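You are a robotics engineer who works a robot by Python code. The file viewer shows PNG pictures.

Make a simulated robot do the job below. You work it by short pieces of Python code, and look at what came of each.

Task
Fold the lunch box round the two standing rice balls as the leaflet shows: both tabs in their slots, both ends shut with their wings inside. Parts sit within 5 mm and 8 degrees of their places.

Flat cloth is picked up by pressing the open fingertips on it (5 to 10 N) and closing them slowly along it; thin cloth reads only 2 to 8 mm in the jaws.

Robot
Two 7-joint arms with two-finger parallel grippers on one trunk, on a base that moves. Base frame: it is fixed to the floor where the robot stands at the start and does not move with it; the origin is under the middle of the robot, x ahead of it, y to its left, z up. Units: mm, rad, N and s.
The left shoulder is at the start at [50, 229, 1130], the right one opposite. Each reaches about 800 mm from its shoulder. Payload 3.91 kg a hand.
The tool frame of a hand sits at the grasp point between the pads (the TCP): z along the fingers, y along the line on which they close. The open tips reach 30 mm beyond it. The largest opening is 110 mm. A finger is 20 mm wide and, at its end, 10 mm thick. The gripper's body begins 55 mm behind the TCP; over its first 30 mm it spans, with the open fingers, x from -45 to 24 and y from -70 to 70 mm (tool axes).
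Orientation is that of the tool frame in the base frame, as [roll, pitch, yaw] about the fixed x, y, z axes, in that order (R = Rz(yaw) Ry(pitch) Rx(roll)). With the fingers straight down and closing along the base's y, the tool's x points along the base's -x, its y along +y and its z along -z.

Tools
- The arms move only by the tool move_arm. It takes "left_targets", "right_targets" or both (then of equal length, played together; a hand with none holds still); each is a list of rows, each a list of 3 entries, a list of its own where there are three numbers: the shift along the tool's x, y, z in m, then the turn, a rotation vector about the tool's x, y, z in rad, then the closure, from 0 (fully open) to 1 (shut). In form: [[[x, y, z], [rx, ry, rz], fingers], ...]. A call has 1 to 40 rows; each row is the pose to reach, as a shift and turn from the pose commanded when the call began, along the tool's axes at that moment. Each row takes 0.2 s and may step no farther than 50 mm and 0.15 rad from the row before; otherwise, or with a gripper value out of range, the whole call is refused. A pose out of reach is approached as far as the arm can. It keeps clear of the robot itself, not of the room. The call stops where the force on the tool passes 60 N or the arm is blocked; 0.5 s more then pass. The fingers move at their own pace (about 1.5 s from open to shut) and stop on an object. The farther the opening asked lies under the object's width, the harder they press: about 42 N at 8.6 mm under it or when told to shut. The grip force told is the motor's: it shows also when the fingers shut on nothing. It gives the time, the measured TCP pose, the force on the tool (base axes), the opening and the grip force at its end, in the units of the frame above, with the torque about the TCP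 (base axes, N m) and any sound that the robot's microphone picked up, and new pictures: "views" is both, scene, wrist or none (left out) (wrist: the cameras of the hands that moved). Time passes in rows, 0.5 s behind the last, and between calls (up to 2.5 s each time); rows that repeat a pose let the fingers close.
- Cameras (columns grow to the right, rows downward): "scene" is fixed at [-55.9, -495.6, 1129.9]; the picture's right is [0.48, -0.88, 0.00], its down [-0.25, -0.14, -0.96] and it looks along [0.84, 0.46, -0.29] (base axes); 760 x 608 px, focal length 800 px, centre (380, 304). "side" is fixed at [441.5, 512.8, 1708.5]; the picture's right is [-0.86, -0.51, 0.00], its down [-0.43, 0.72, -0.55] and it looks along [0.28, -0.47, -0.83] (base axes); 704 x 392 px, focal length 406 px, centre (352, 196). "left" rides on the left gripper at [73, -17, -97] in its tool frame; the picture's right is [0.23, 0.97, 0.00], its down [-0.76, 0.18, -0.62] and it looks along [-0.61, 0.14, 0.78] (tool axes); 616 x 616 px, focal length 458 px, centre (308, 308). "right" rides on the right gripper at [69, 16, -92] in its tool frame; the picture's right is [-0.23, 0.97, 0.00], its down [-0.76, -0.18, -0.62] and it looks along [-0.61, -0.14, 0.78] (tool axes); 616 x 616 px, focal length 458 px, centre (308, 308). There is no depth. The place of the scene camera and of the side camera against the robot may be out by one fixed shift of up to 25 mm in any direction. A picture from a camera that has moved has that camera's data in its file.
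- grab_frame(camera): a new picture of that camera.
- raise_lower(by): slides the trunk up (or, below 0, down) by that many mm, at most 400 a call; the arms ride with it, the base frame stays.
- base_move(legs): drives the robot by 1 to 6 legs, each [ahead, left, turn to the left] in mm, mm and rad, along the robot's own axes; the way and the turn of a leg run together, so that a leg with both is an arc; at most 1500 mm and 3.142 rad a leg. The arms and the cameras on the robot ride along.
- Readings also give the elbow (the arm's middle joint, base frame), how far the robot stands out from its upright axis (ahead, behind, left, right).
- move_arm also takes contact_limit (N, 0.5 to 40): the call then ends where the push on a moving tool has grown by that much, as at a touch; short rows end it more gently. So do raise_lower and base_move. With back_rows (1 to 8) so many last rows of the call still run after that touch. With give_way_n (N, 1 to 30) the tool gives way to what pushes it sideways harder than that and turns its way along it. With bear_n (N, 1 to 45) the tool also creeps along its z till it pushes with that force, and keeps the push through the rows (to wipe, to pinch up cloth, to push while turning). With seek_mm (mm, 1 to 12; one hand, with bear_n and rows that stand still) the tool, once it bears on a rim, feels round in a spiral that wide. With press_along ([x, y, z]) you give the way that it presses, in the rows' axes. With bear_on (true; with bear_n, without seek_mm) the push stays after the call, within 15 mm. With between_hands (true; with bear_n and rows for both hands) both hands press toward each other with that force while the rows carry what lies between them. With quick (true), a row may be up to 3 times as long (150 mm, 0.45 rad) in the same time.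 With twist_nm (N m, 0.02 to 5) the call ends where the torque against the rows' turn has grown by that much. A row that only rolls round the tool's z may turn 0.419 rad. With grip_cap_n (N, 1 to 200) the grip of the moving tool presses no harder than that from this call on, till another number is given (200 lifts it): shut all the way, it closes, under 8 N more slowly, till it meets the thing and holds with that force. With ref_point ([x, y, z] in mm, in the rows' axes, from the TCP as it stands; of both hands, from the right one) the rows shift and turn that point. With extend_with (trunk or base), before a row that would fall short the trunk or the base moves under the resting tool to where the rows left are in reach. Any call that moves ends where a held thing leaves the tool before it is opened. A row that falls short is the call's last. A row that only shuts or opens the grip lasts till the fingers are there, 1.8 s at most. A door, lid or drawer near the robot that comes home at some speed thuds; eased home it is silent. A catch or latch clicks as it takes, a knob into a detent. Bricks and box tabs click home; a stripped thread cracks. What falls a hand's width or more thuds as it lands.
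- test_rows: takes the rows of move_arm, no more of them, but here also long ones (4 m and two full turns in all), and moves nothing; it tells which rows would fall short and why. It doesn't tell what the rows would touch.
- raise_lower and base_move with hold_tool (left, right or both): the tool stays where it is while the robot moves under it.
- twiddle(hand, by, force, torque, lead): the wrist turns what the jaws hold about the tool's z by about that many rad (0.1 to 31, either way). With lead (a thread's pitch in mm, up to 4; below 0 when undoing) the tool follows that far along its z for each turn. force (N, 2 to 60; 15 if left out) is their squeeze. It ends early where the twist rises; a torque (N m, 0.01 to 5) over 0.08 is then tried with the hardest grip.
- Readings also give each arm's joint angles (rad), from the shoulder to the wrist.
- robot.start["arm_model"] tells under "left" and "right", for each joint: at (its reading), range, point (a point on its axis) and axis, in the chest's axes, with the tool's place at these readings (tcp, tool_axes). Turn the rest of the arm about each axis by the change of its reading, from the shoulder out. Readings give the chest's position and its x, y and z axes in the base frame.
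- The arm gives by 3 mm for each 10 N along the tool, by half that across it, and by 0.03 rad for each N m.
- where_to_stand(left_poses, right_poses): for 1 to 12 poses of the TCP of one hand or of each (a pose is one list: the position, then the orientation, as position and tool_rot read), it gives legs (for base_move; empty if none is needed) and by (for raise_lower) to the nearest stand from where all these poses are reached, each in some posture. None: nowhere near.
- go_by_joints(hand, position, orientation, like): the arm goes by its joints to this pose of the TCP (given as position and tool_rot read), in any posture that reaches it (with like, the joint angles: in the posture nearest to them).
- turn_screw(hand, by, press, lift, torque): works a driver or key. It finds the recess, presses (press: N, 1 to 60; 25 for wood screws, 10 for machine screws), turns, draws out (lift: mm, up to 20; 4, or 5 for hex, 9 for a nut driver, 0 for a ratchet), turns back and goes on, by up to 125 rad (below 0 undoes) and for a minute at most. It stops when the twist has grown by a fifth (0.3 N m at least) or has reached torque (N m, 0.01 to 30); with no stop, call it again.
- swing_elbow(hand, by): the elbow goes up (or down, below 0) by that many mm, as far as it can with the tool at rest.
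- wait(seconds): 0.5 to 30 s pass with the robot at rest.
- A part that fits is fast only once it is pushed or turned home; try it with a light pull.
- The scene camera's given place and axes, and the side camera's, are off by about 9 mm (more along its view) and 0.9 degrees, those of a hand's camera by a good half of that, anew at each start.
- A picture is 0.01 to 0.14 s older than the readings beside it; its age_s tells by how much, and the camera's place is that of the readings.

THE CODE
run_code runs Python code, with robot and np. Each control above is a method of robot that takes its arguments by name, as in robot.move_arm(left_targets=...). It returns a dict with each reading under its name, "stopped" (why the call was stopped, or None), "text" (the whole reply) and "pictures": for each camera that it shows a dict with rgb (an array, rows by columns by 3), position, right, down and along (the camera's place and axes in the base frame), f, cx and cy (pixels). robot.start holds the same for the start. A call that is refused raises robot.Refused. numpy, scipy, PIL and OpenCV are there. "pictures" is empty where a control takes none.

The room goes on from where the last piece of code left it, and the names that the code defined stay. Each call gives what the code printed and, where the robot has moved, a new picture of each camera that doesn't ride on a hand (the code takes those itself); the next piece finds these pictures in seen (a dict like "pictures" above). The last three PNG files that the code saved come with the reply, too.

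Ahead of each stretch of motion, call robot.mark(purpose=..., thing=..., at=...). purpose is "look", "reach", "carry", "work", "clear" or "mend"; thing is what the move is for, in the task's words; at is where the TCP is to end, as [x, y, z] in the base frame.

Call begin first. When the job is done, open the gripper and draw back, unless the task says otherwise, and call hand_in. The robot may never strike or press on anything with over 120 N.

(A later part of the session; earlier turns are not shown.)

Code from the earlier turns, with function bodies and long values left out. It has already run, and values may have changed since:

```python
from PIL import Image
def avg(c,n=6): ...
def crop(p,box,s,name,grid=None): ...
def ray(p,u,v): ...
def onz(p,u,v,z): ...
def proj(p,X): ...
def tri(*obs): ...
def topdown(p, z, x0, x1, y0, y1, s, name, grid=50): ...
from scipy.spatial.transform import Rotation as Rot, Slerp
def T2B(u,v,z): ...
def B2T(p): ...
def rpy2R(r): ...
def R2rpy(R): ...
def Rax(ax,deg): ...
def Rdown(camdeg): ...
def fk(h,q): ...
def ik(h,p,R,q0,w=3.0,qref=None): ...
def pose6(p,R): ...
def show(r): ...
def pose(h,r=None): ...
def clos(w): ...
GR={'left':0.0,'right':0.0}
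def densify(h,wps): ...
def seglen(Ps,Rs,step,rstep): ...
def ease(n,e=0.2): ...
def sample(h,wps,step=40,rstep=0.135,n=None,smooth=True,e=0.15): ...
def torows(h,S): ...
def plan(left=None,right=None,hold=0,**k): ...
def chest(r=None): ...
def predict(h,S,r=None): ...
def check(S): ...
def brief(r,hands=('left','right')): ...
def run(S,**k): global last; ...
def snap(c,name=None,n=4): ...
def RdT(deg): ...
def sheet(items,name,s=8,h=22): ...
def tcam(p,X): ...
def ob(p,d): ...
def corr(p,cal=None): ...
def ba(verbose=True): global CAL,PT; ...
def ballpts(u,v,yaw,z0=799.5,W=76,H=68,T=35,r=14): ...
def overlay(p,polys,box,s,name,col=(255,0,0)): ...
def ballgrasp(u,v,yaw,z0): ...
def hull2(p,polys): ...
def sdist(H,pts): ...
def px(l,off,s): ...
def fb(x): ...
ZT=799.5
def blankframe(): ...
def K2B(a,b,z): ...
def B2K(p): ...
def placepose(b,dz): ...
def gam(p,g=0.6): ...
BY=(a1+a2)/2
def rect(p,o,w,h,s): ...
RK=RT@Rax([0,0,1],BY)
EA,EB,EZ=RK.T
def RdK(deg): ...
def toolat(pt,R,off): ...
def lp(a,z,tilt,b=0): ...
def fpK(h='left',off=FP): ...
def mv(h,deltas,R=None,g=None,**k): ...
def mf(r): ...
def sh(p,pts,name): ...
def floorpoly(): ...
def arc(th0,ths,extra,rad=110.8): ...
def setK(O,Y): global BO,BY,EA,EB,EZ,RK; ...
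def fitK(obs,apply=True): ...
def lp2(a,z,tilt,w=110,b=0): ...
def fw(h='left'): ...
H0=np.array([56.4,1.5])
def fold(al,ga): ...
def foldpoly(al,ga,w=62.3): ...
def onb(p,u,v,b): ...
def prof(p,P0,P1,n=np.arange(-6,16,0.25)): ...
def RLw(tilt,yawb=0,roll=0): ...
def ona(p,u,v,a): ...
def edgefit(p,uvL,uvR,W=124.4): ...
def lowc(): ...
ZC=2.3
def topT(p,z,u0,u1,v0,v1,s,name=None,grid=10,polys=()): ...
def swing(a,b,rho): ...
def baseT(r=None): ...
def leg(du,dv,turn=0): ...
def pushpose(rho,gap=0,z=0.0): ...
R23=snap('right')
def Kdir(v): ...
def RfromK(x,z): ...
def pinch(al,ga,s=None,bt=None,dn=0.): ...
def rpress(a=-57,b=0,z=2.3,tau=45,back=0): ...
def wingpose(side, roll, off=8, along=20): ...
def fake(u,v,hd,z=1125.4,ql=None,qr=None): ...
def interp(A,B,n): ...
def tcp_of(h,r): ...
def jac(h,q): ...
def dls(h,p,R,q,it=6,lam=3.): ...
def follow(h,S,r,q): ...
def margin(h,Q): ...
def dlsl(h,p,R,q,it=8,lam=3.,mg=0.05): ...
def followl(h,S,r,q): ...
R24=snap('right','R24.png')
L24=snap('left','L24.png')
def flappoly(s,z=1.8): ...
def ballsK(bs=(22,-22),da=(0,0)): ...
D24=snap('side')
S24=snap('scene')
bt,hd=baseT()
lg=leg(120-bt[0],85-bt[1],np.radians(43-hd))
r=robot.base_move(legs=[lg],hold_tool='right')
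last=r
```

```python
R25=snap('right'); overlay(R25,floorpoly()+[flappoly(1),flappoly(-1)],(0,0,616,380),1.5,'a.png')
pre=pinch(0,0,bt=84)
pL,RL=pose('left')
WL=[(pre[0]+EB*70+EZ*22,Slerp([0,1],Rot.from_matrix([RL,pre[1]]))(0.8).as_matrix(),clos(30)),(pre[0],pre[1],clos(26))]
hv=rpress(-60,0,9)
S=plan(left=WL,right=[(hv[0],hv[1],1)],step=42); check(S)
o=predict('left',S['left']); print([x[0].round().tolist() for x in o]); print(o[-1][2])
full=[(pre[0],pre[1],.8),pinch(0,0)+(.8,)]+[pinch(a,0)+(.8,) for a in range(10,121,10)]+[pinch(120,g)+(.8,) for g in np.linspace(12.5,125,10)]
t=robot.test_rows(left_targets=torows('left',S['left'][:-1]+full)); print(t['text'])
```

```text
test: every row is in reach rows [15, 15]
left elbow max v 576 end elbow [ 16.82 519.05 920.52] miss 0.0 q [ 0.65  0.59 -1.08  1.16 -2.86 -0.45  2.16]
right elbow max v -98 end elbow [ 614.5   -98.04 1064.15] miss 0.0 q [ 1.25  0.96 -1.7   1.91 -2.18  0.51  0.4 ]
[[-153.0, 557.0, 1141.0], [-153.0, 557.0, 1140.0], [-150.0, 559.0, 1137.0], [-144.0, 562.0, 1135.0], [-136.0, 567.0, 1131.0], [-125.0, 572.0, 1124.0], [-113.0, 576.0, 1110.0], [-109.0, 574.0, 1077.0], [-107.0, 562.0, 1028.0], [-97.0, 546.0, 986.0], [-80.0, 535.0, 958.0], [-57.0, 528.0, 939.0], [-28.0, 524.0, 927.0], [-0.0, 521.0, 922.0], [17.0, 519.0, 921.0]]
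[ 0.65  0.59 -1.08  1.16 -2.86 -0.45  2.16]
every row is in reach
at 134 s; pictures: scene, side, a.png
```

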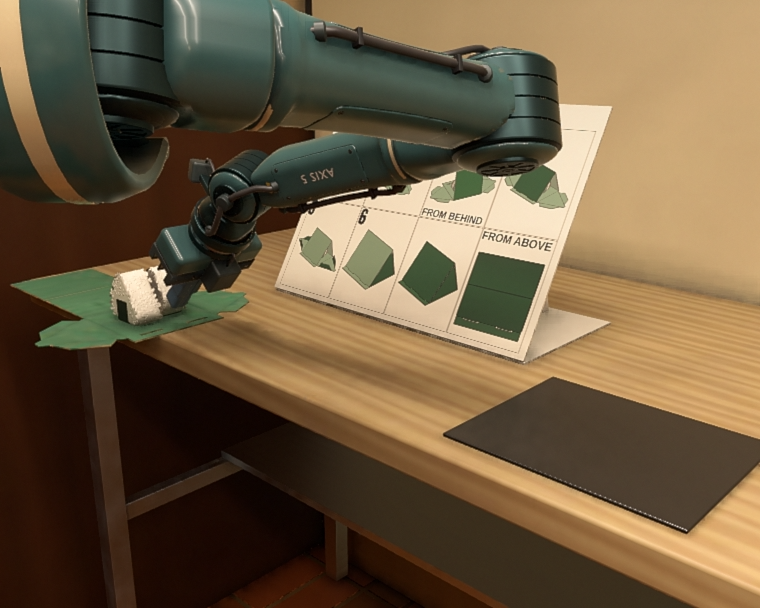

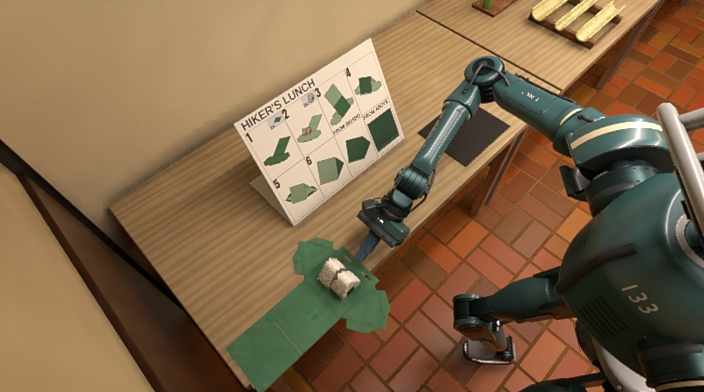

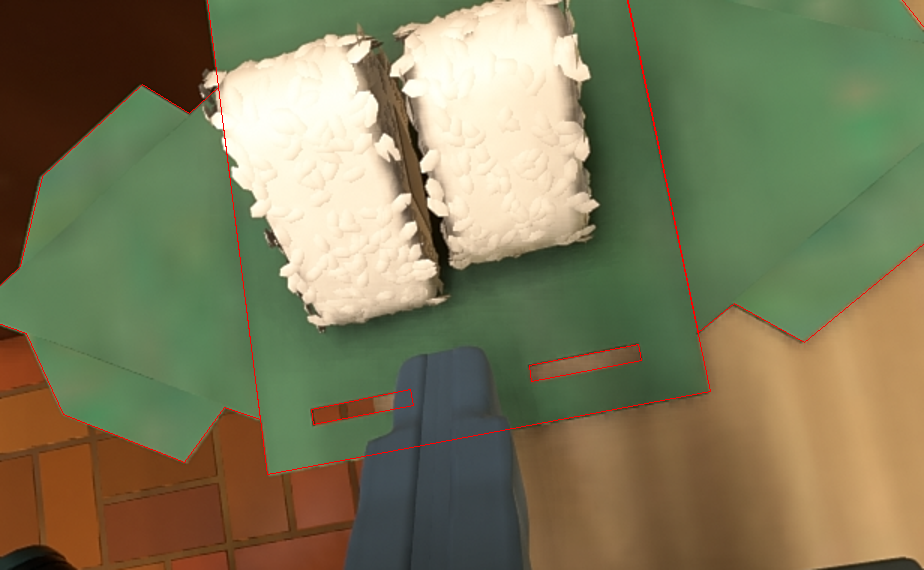

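```python
robot.mark(purpose='reach',thing='lunch box roof, at its overhanging side edge',at=pre[0].tolist())
r=run(S)
L26=snap('left'); R26=snap('right')
overlay(L26,floorpoly()+foldpoly(0,0)+[flappoly(1)],(0,0,616,450),2,'a.png'); Image.fromarray(L26['rgb']).save('b.png')
overlay(R26,floorpoly(),(0,0,616,380),1.5,'c.png')
print(B2K(pose('left')[0]),B2K(pre[0]))
```

```text
t 139.3 stopped None | sound: []
left T [469.85 603.56 802.  ] rpy [1.57, 0.0, 1.302] F_T [-0.04  1.75 -0.1 ] tq [0.02, 0.02, 0.0] w 26.1 g 0.0 elbowT [ 35. 549. 968.] q [0.911, 0.639, -1.567, 1.143, -2.222, -0.586, 1.817]
right T [580.76 318.87 833.9 ] rpy [-3.14, -0.786, 1.305] F_T [-1.41  0.26 -1.3 ] tq [0.0, -0.05, -0.03] w 0.0 g 32.9 elbowT [ 618.  -99. 1063.] q [1.246, 0.962, -1.691, 1.911, -2.175, 0.517, 0.396]
[208.7  113.64   2.5 ] [206.4 114.    1.5]
at 139 s; pictures: scene, side, a.png, b.png, c.png
```

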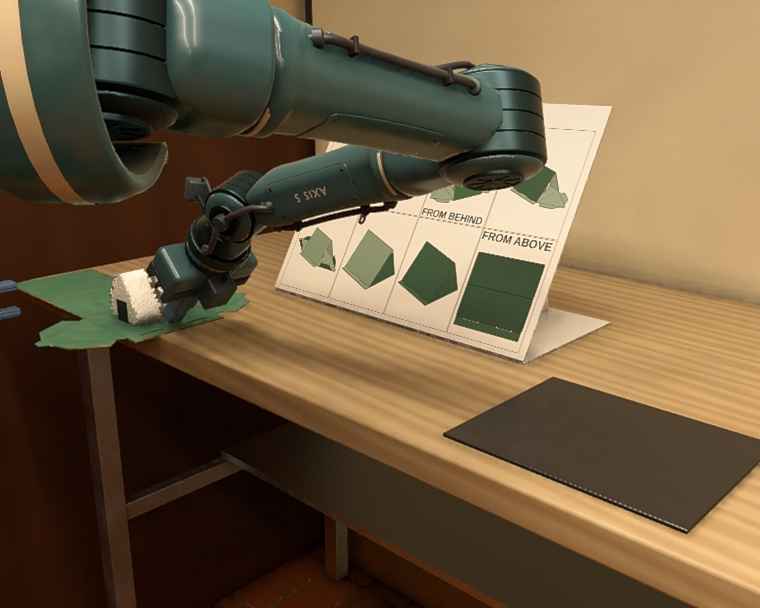

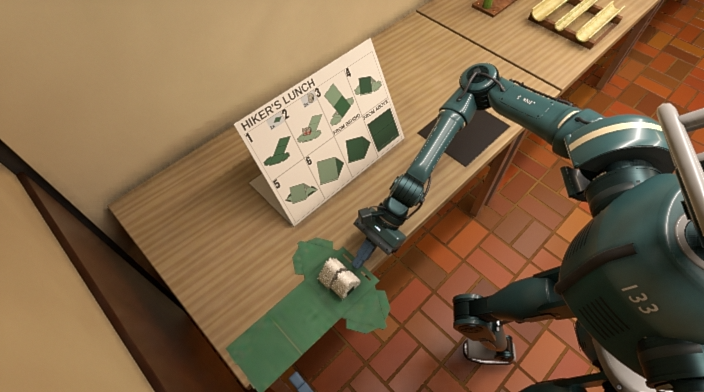

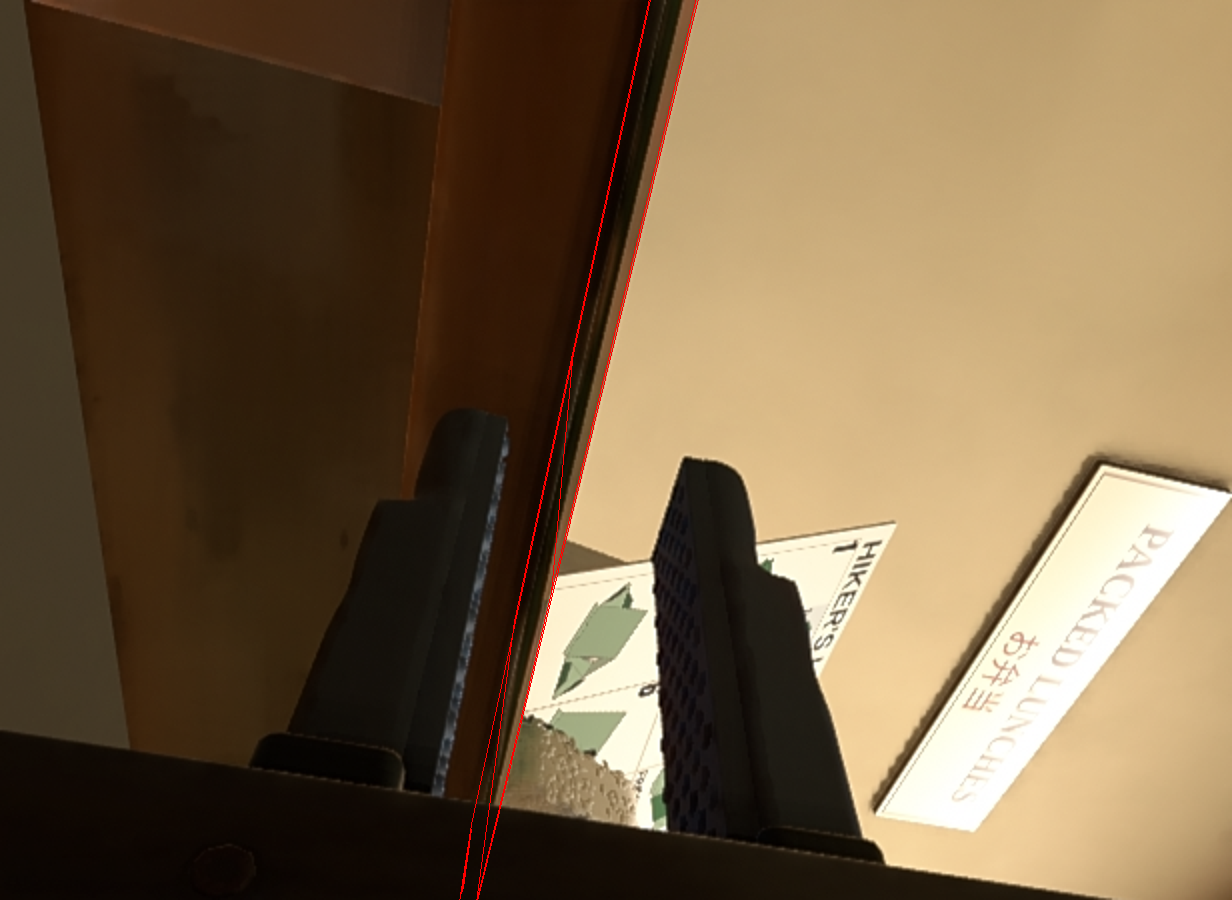

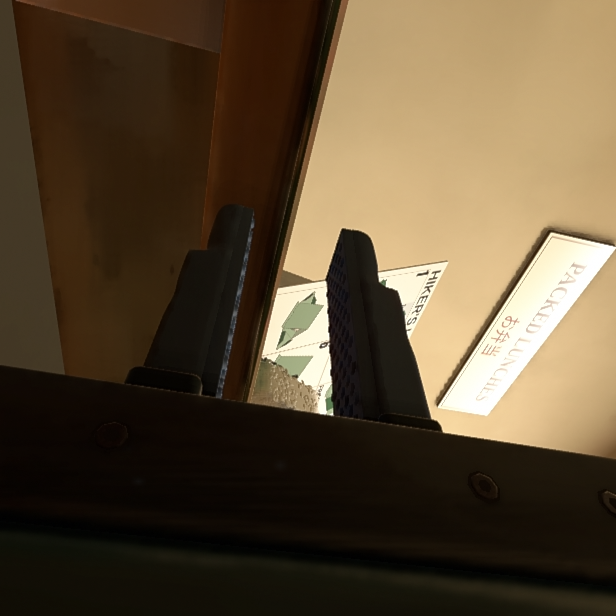

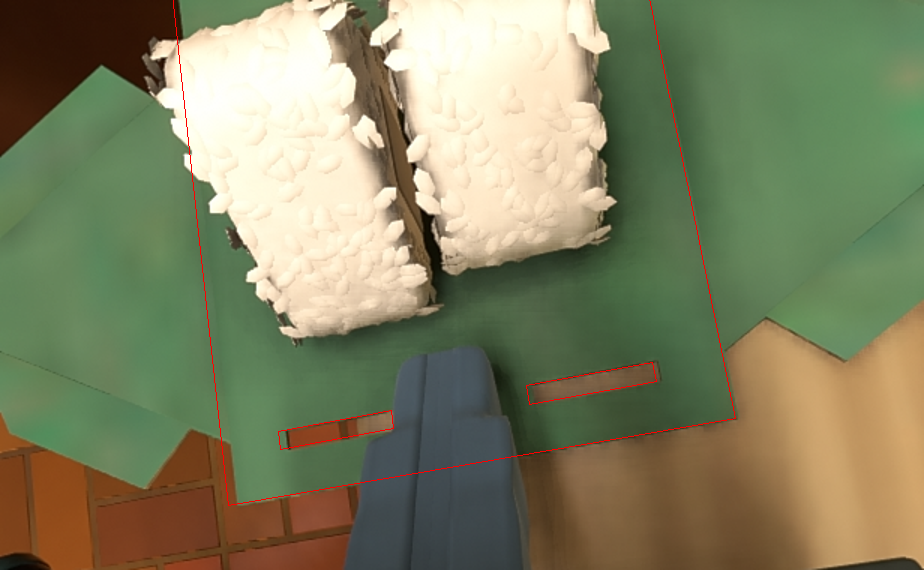

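```python
pR,RR=pose('right')
robot.mark(purpose='work',thing='lunch box floor (hold it down)',at=rpress(-58.5,0,2.3)[0].tolist())
dn=(RR.T@(-EZ)).tolist()
r=mv('right',[(1.5,0,-2.5)]+[(2,0,-4)]*5,bear_n=16,bear_on=True,press_along=dn)
print(mf(r), B2K(pose('right')[0]+pose('right')[1]@np.array([-9,0,29.])))
R27=snap('right'); overlay(R27,floorpoly(),(0,0,616,380),1.5,'c.png')
```

```text
t 140.8 stopped None | sound: []
right T [580.76 322.48 829.3 ] rpy [3.137, -0.802, 1.31] F_T [-0.64 -4.3  16.4 ] tq [0.08, 0.0, 0.02] w 0.0 g 32.7 elbowT [ 610.  -98. 1057.] q [1.218, 0.953, -1.681, 1.892, -2.199, 0.492, 0.398]
{'left': array([ 0.08,  0.08, -0.1 ]), 'right': array([-4.6 , -0.21, 17.35])} [-56.51  -0.56   3.17]
at 141 s; pictures: scene, side, c.png
```

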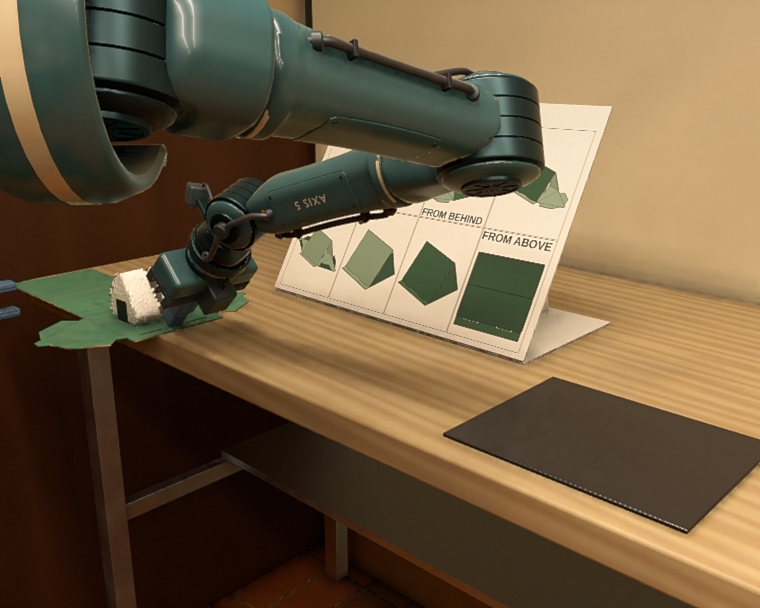

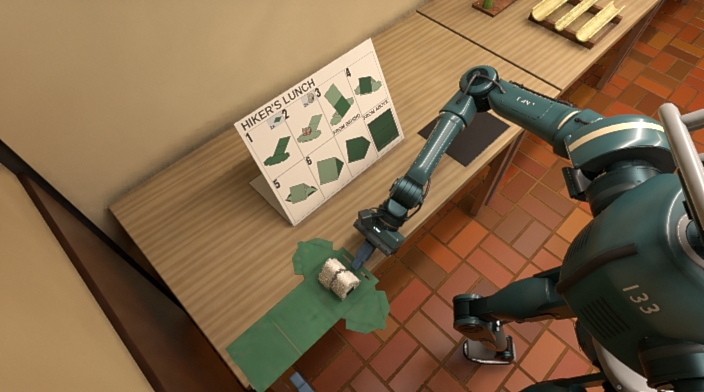

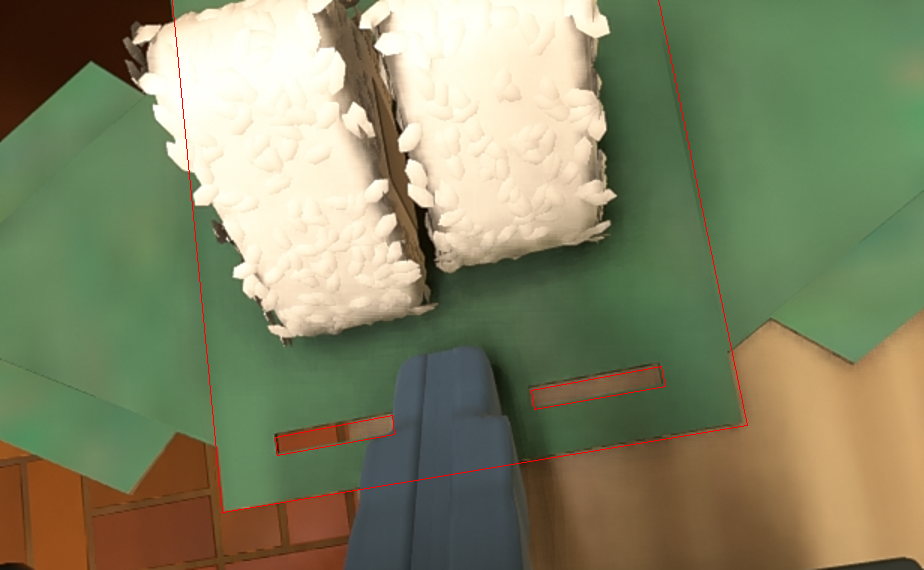

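```python
SP=40.
P=pinch(0,0,dn=0.6)
robot.mark(purpose='reach',thing='lunch box roof, at its overhanging side edge',at=P[0].tolist())
pL,RL=pose('left')
rows=[(pL+(P[0]-pL)*t,P[1],clos(w)) for t,w in((0.3,22),(0.7,18),(0.95,14),(1,10))]+[(P[0],P[1],1.0)]
r=run({'left':rows},grip_cap_n=200)
print(mf(r),B2K(pose('left')[0]),B2K(P[0]))
L28=snap('left'); overlay(L28,floorpoly()+foldpoly(0,0),(100,0,500,450),2,'a.png')
```

```text
t 142.4 stopped None | sound: []
left T [510.28 603.8  801.5 ] rpy [1.569, -0.003, 1.307] F_T [-0.75 -0.71  2.2 ] tq [-0.03, -0.02, -0.08] w 0.6 g 41.9 elbowT [ 76. 541. 964.] q [0.955, 0.506, -1.597, 0.977, -2.232, -0.592, 1.874]
{} [209.4   73.21   2.  ] [208.4  74.5   2.1]
at 142 s; pictures: scene, side, a.png
```

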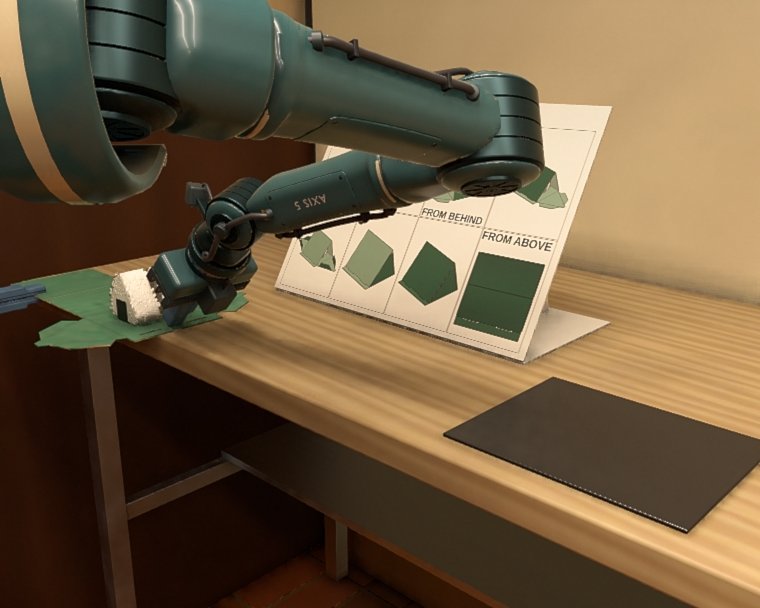

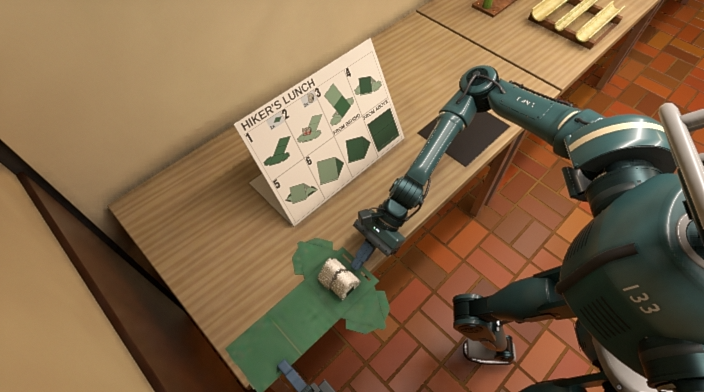

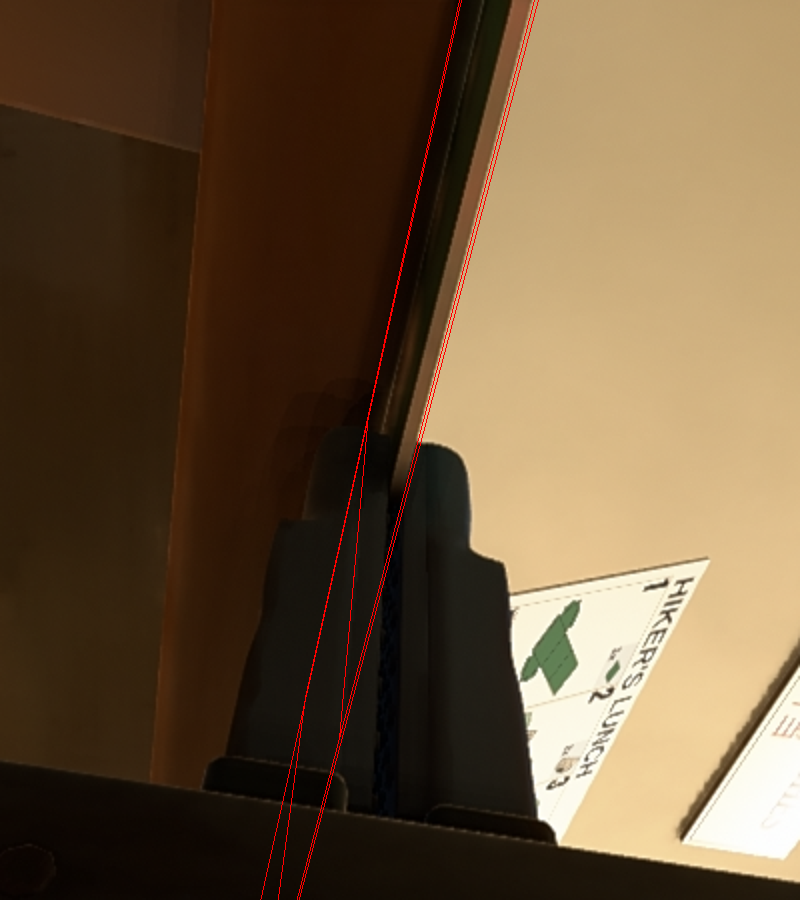

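```python
CMD={}
def runc(S,**k):
    "rows relative to my own record of the commanded pose"
    global last
    T={}
    for h,s in S.items():
        p0,R0_=CMD[h]; rows=[]; prev=np.zeros(3)
        for p,R,g in s:
            rv=Rot.from_matrix(R0_.T@R).as_rotvec(); a=np.linalg.norm(rv)
            if a>1e-6:
                alt=rv*(1-2*np.pi/a)
                if np.linalg.norm(alt-prev)<np.linalg.norm(rv-prev): rv=alt
            prev=rv; rows.append([(R0_.T@(p-p0)/1000).tolist(),rv.tolist(),float(np.clip(g,0,1))])
        T[h+'_targets']=rows
    r=robot.move_arm(**T,**k); last=r
    for h,s in S.items(): GR[h]=float(s[-1][2]); CMD[h]=(np.array(s[-1][0]),np.array(s[-1][1]))
    brief(r,S.keys())
    for h in S: 
        p,R=pose(h); print(h,'meas-cmd K',((p-CMD[h][0])@RK).round(1),'rot deg',(np.degrees(Rot.from_matrix(R@CMD[h][1].T).as_rotvec())@RK).round(1))
    return r
SP=40.5; BT=43.8
CMD['left']=pinch(0,0,dn=0.5)
def ftK(r,h):
    F=np.array(r.get(h+'_mean force',r[h+'_ft_force']))@RK; M=np.array(r[h+'_torque'])@RK; return F,M
def creaseM(r,al,ga):
    F,M=ftK(r,'left'); p=B2K(pose('left',r)[0]); Rg,E=fold(al,ga); out=[]
    for c in (H0,Rg):
        d=(p-np.array([c[0],0,c[1]]))/1000; out.append(float((M+np.cross(d,F))[1]))
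    ax=np.array([np.cos(np.radians(al)),0,np.sin(np.radians(al))])
    print('F',F.round(2),'M',M.round(3),'M_hinge %.3f M_ridge %.3f'%tuple(out),'axial push on hand %.1f'%(F@ax))
robot.mark(purpose='work',thing='lunch box back wall (fold up)',at=pinch(120,0)[0].tolist())
rows=[pinch(a,0,dn=0.5)+(1.,) for a in 50*ease(10,0.2)]
r=runc({'left':rows+[rows[-1]]*2}); creaseM(r,50,0); print(mf(r))
S29=snap('scene'); overlay(S29,floorpoly()[:2]+foldpoly(50,0),(0,100,300,380),3.5,'a.png')
R29=snap('right'); overlay(R29,floorpoly(),(0,0,616,380),1.5,'c.png')
L29=snap('left'); overlay(L29,floorpoly()+foldpoly(50,0),(0,0,616,450),1.5,'b.png')
```

```text
t 145.2 stopped None | sound: []
left T [507.49 549.88 917.  ] rpy [1.573, -0.874, 1.309] F_T [-0.73  3.22  1.2 ] tq [-0.03, -0.08, 0.06] w 0.6 g 41.8 elbowT [ 20. 537. 941.] q [0.742, 0.63, -1.037, 1.553, -2.327, -0.038, 0.815]
left meas-cmd K [ 1.4  1.6 -1.1] rot deg [ 0.1 -0.1  0.3]
F [2.52 0.89 1.78] M [-0.09  0.01  0.06] M_hinge 0.123 M_ridge 0.036 axial push on hand 3.0
{'left': array([2.52, 0.89, 1.78]), 'right': array([-3.66, -0.64, 16.17])}
at 145 s; pictures: scene, side, a.png, c.png, b.png
```

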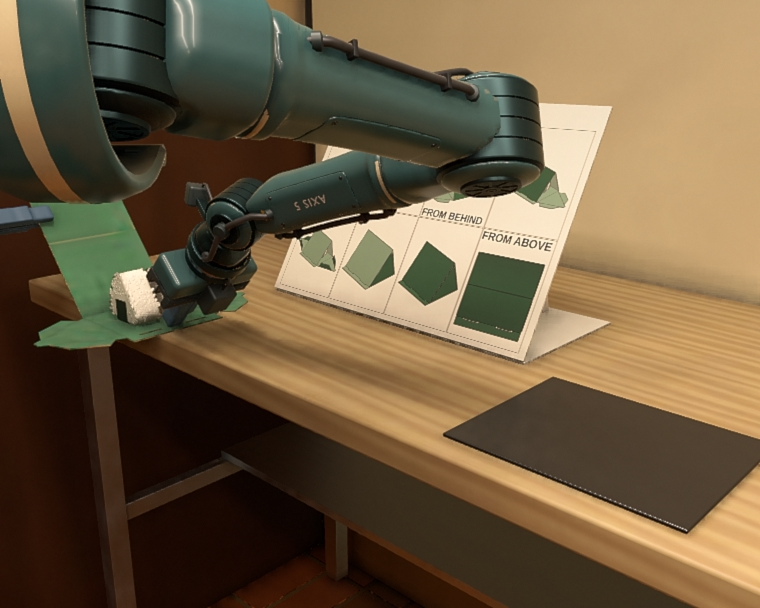

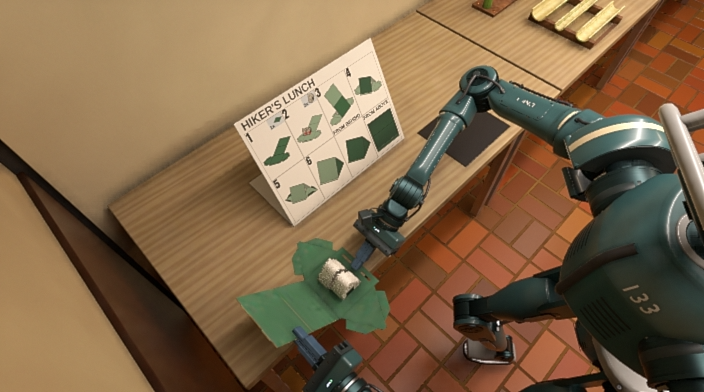

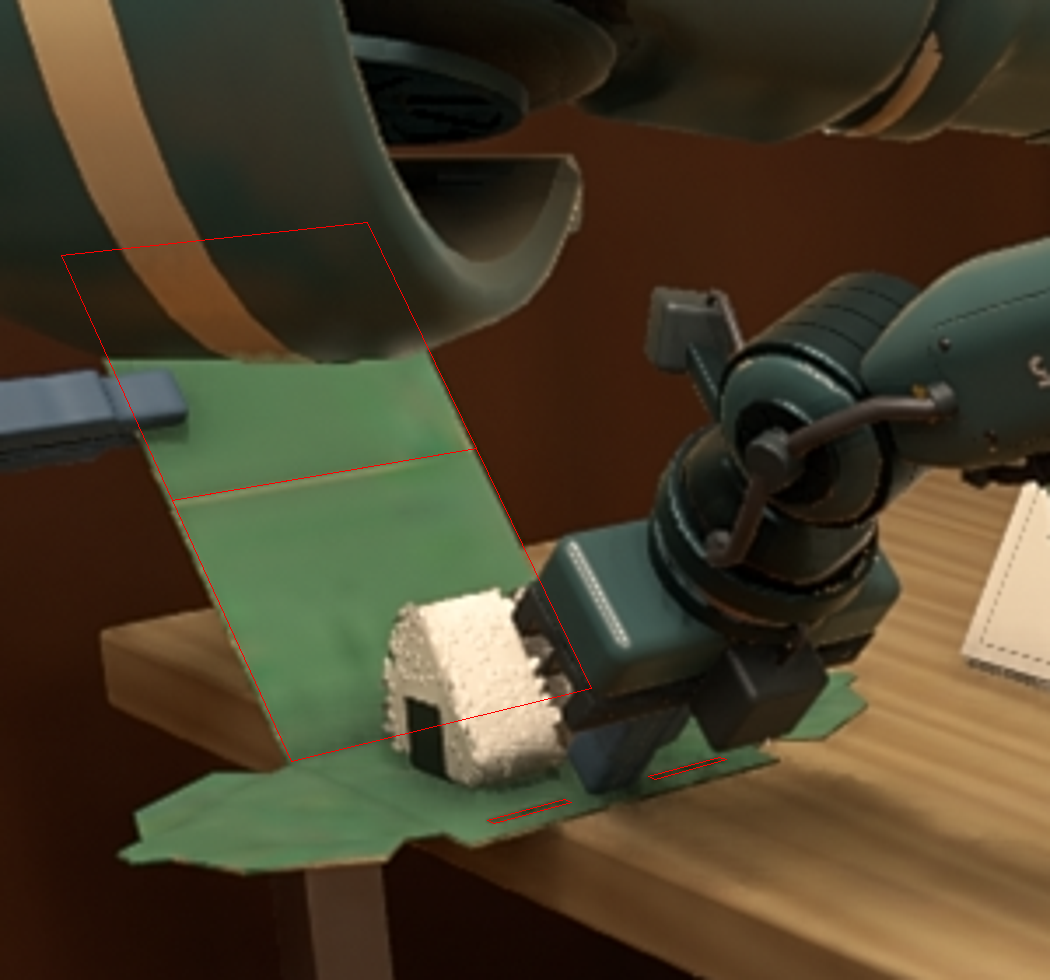

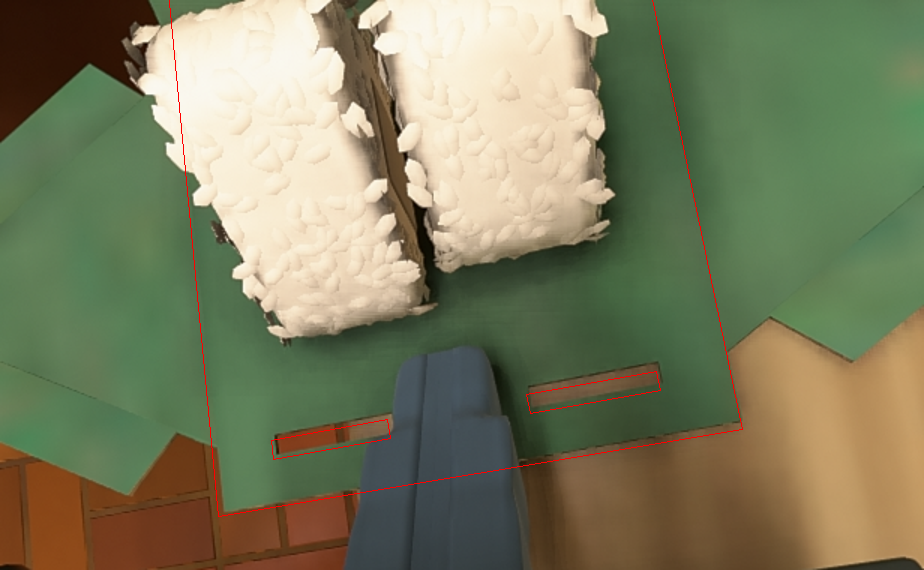

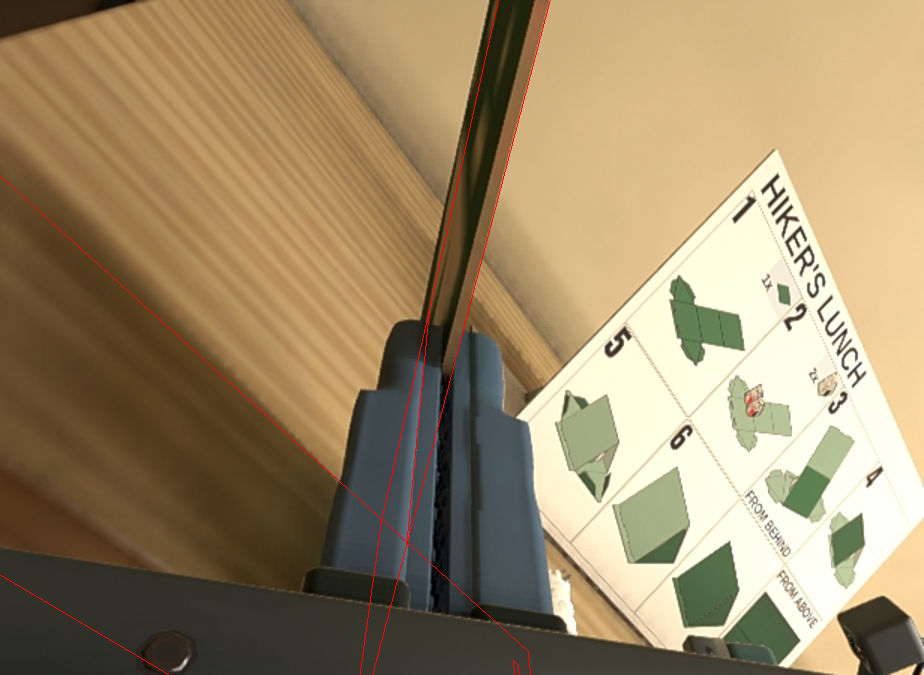

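```python
rows=[pinch(a,0,dn=0.5)+(1.,) for a in 50+70*ease(13,0.2)]
r=runc({'left':rows+[rows[-1]]*2}); creaseM(r,120,0); print(mf(r))
S30=snap('scene'); overlay(S30,floorpoly()[:2]+foldpoly(120,0),(0,100,300,380),3.5,'a.png')
R30=snap('right'); overlay(R30,floorpoly(),(0,0,616,380),1.5,'c.png')
L30=snap('left'); overlay(L30,floorpoly()+foldpoly(120,0),(0,0,616,450),1.5,'b.png')
```

```text
t 148.5 stopped None | sound: []
left T [507.79 374.98 932.4 ] rpy [-1.575, -1.041, -1.827] F_T [-0.81 -1.66  3.5 ] tq [0.05, 0.06, 0.05] w 0.6 g 42.3 elbowT [ 35. 370. 827.] q [0.215, 0.155, -0.66, 1.925, -2.829, 0.421, -0.559]
left meas-cmd K [ 0.9 -0.7 -0.4] rot deg [ 0.1 -0.4  0.3]
F [-0.96  0.01  2.52] M [ 0.07 -0.03  0.05] M_hinge 0.033 M_ridge -0.015 axial push on hand 2.7
{'left': array([-0.96,  0.01,  2.52]), 'right': array([-2.6 , -0.24, 15.47])}
at 149 s; pictures: scene, side, a.png, c.png, b.png
```

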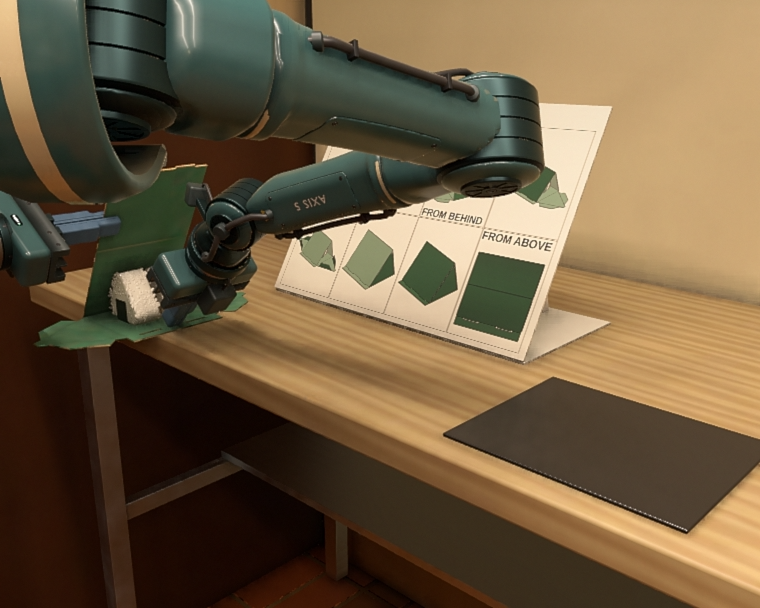

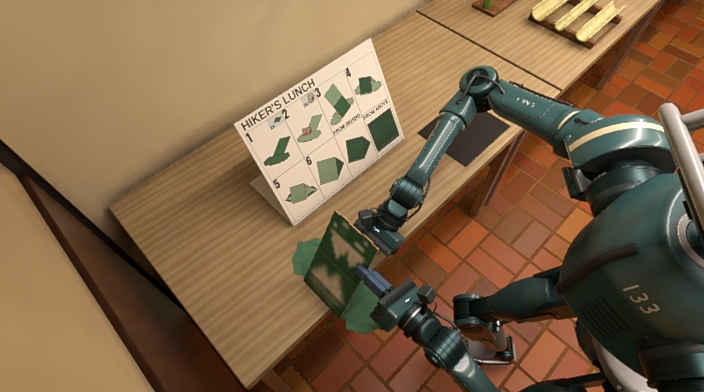

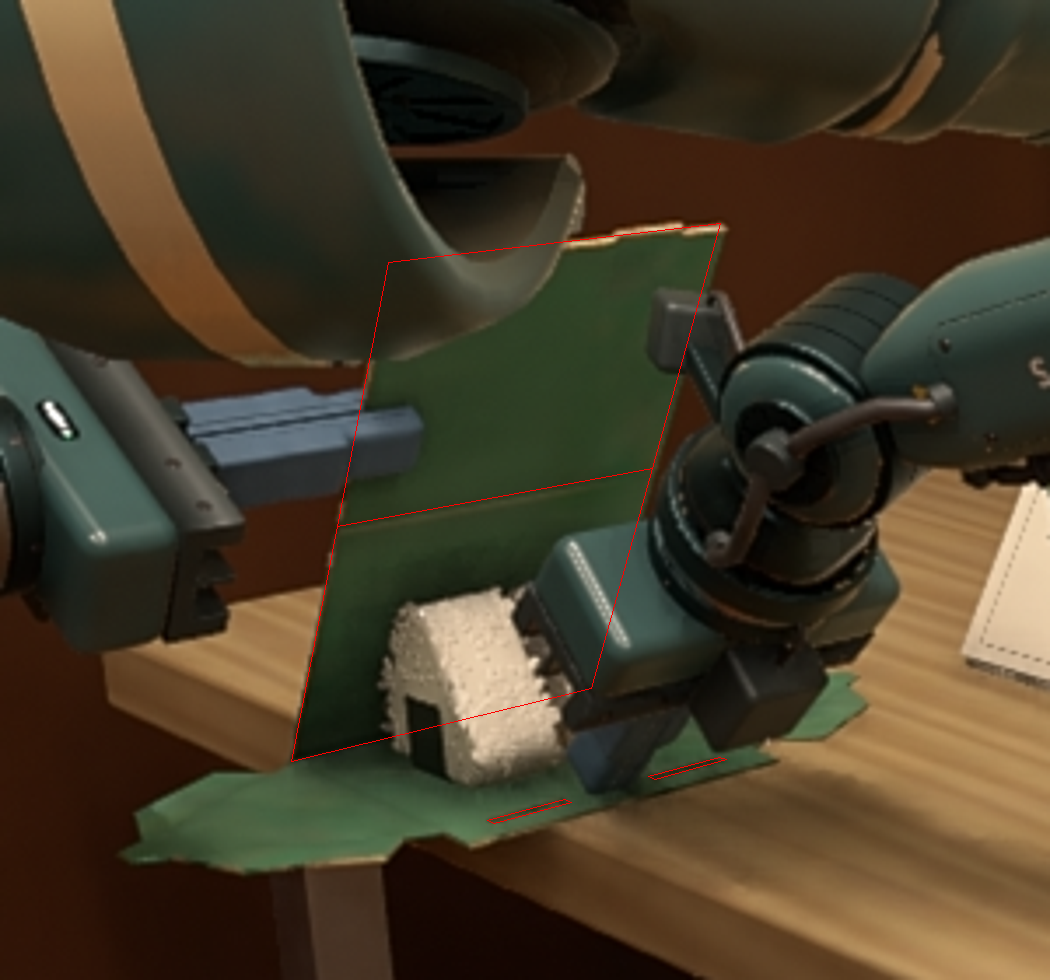

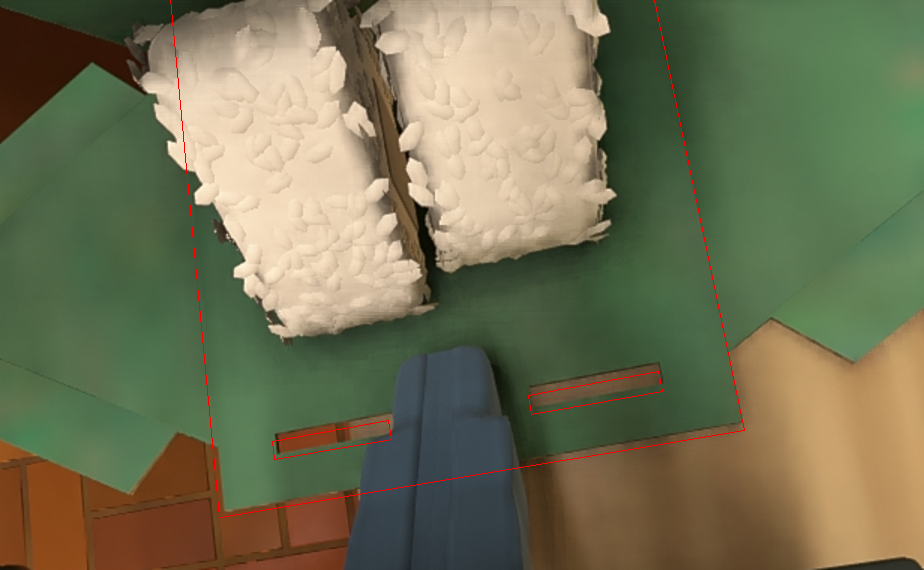

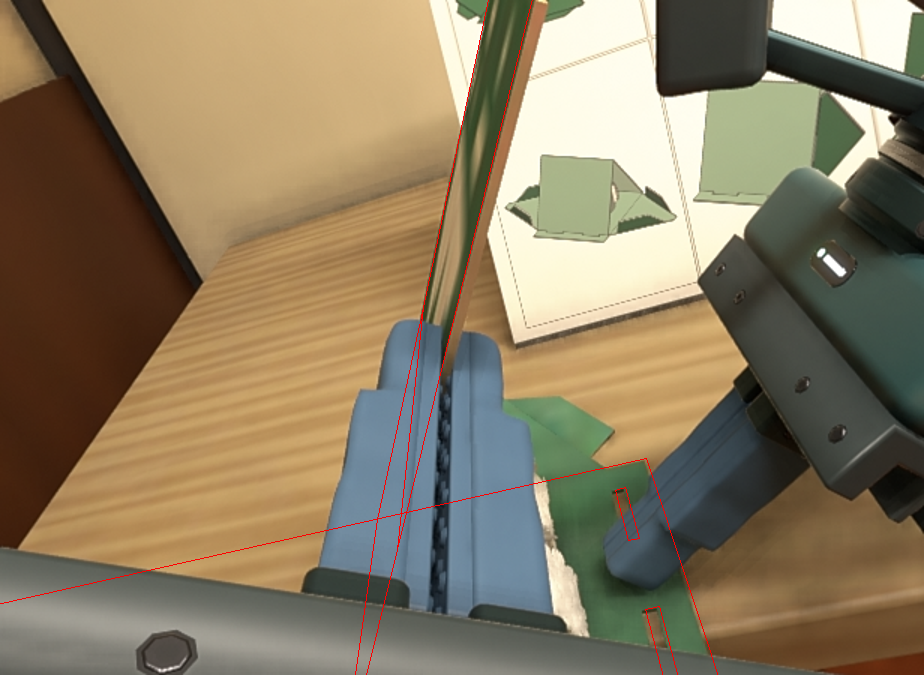

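```python
pR,RR=pose('right'); CMD['right']=(pR+Kdir([1.7,0,-5]),RR)
n=19; gs=114*ease(n,0.22)
rowsL=[CMD['left']+(1.,)]*2+[pinch(120-1.3*g/114,g+1.3*g/114,dn=0.5)+(1.,) for g in gs]
rowsL+=[rowsL[-1]]*2
vw=rpress(-115,0,16)
d=B2K(vw[0])-B2K(pR); print(d)
rowsR=[(pR+Kdir(x),vw[1],1.) for x in ([0,0,2],[-10,0,9],[-30,0,12],[-48,0,d[2]],d)]
rowsR+=[rowsR[-1]]*(len(rowsL)-len(rowsR))
robot.mark(purpose='work',thing='lunch box roof (fold down)',at=rowsL[-1][0].tolist())
r=runc({'left':rowsL,'right':rowsR}); creaseM(r,118.7,115.3); print(mf(r))
def tabpoly(al,ga):
    Rg,E=fold(al,ga); f=np.radians(al+ga); E2=E+1.7*np.array([np.cos(f),np.sin(f)]); P=lambda q,b:K2B(q[0],b,q[1])
    return [[P(E,s*17.5),P(E2,s*17.5),P(E2,s*46.5),P(E,s*46.5)] for s in(1,-1)]
S31=snap('scene'); overlay(S31,floorpoly()[:2]+foldpoly(118.7,115.3),(0,150,300,380),3.5,'a.png')
R31=snap('right'); overlay(R31,floorpoly()+foldpoly(118.7,115.3)+tabpoly(118.7,115.3),(100,0,616,260),2.5,'c.png')
L31=snap('left'); overlay(L31,floorpoly()+foldpoly(118.7,115.3),(0,0,616,450),2,'b.png')
```

```text
[-58.51   0.26  13.17]
t 153.2 stopped None | sound: []
left T [506.78 373.69 864.2 ] rpy [-1.58, 0.94, -1.843] F_T [ 0.71 -0.75 -0.5 ] tq [-0.1, -0.1, 0.02] w 0.6 g 41.9 elbowT [ 20. 369. 828.] q [0.178, 0.195, -0.714, 1.759, -2.786, 0.195, -2.595]
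right T [578.35 260.71 840.2 ] rpy [-3.136, -0.763, 1.296] F_T [-0.51 -0.03  0.9 ] tq [0.02, 0.02, 0.02] w 0.0 g 32.4 elbowT [ 603. -152. 1078.] q [1.237, 1.145, -1.702, 2.053, -2.145, 0.513, 0.335]
left meas-cmd K [ 0.1  0.3 -2. ] rot deg [ 0.3  0.1 -0. ]
right meas-cmd K [-3.7  1.2 -2.2] rot deg [ 0.2  1.3 -0.4]
F [ 0.21 -0.11 -0.44] M [-0.12  0.07  0.02] M_hinge 0.049 M_ridge 0.053 axial push on hand -0.5
{'left': array([ 0.21, -0.11, -0.44]), 'right': array([ 0.06,  0.5 , -0.37])}
at 153 s; pictures: scene, side, a.png, c.png, b.png
```

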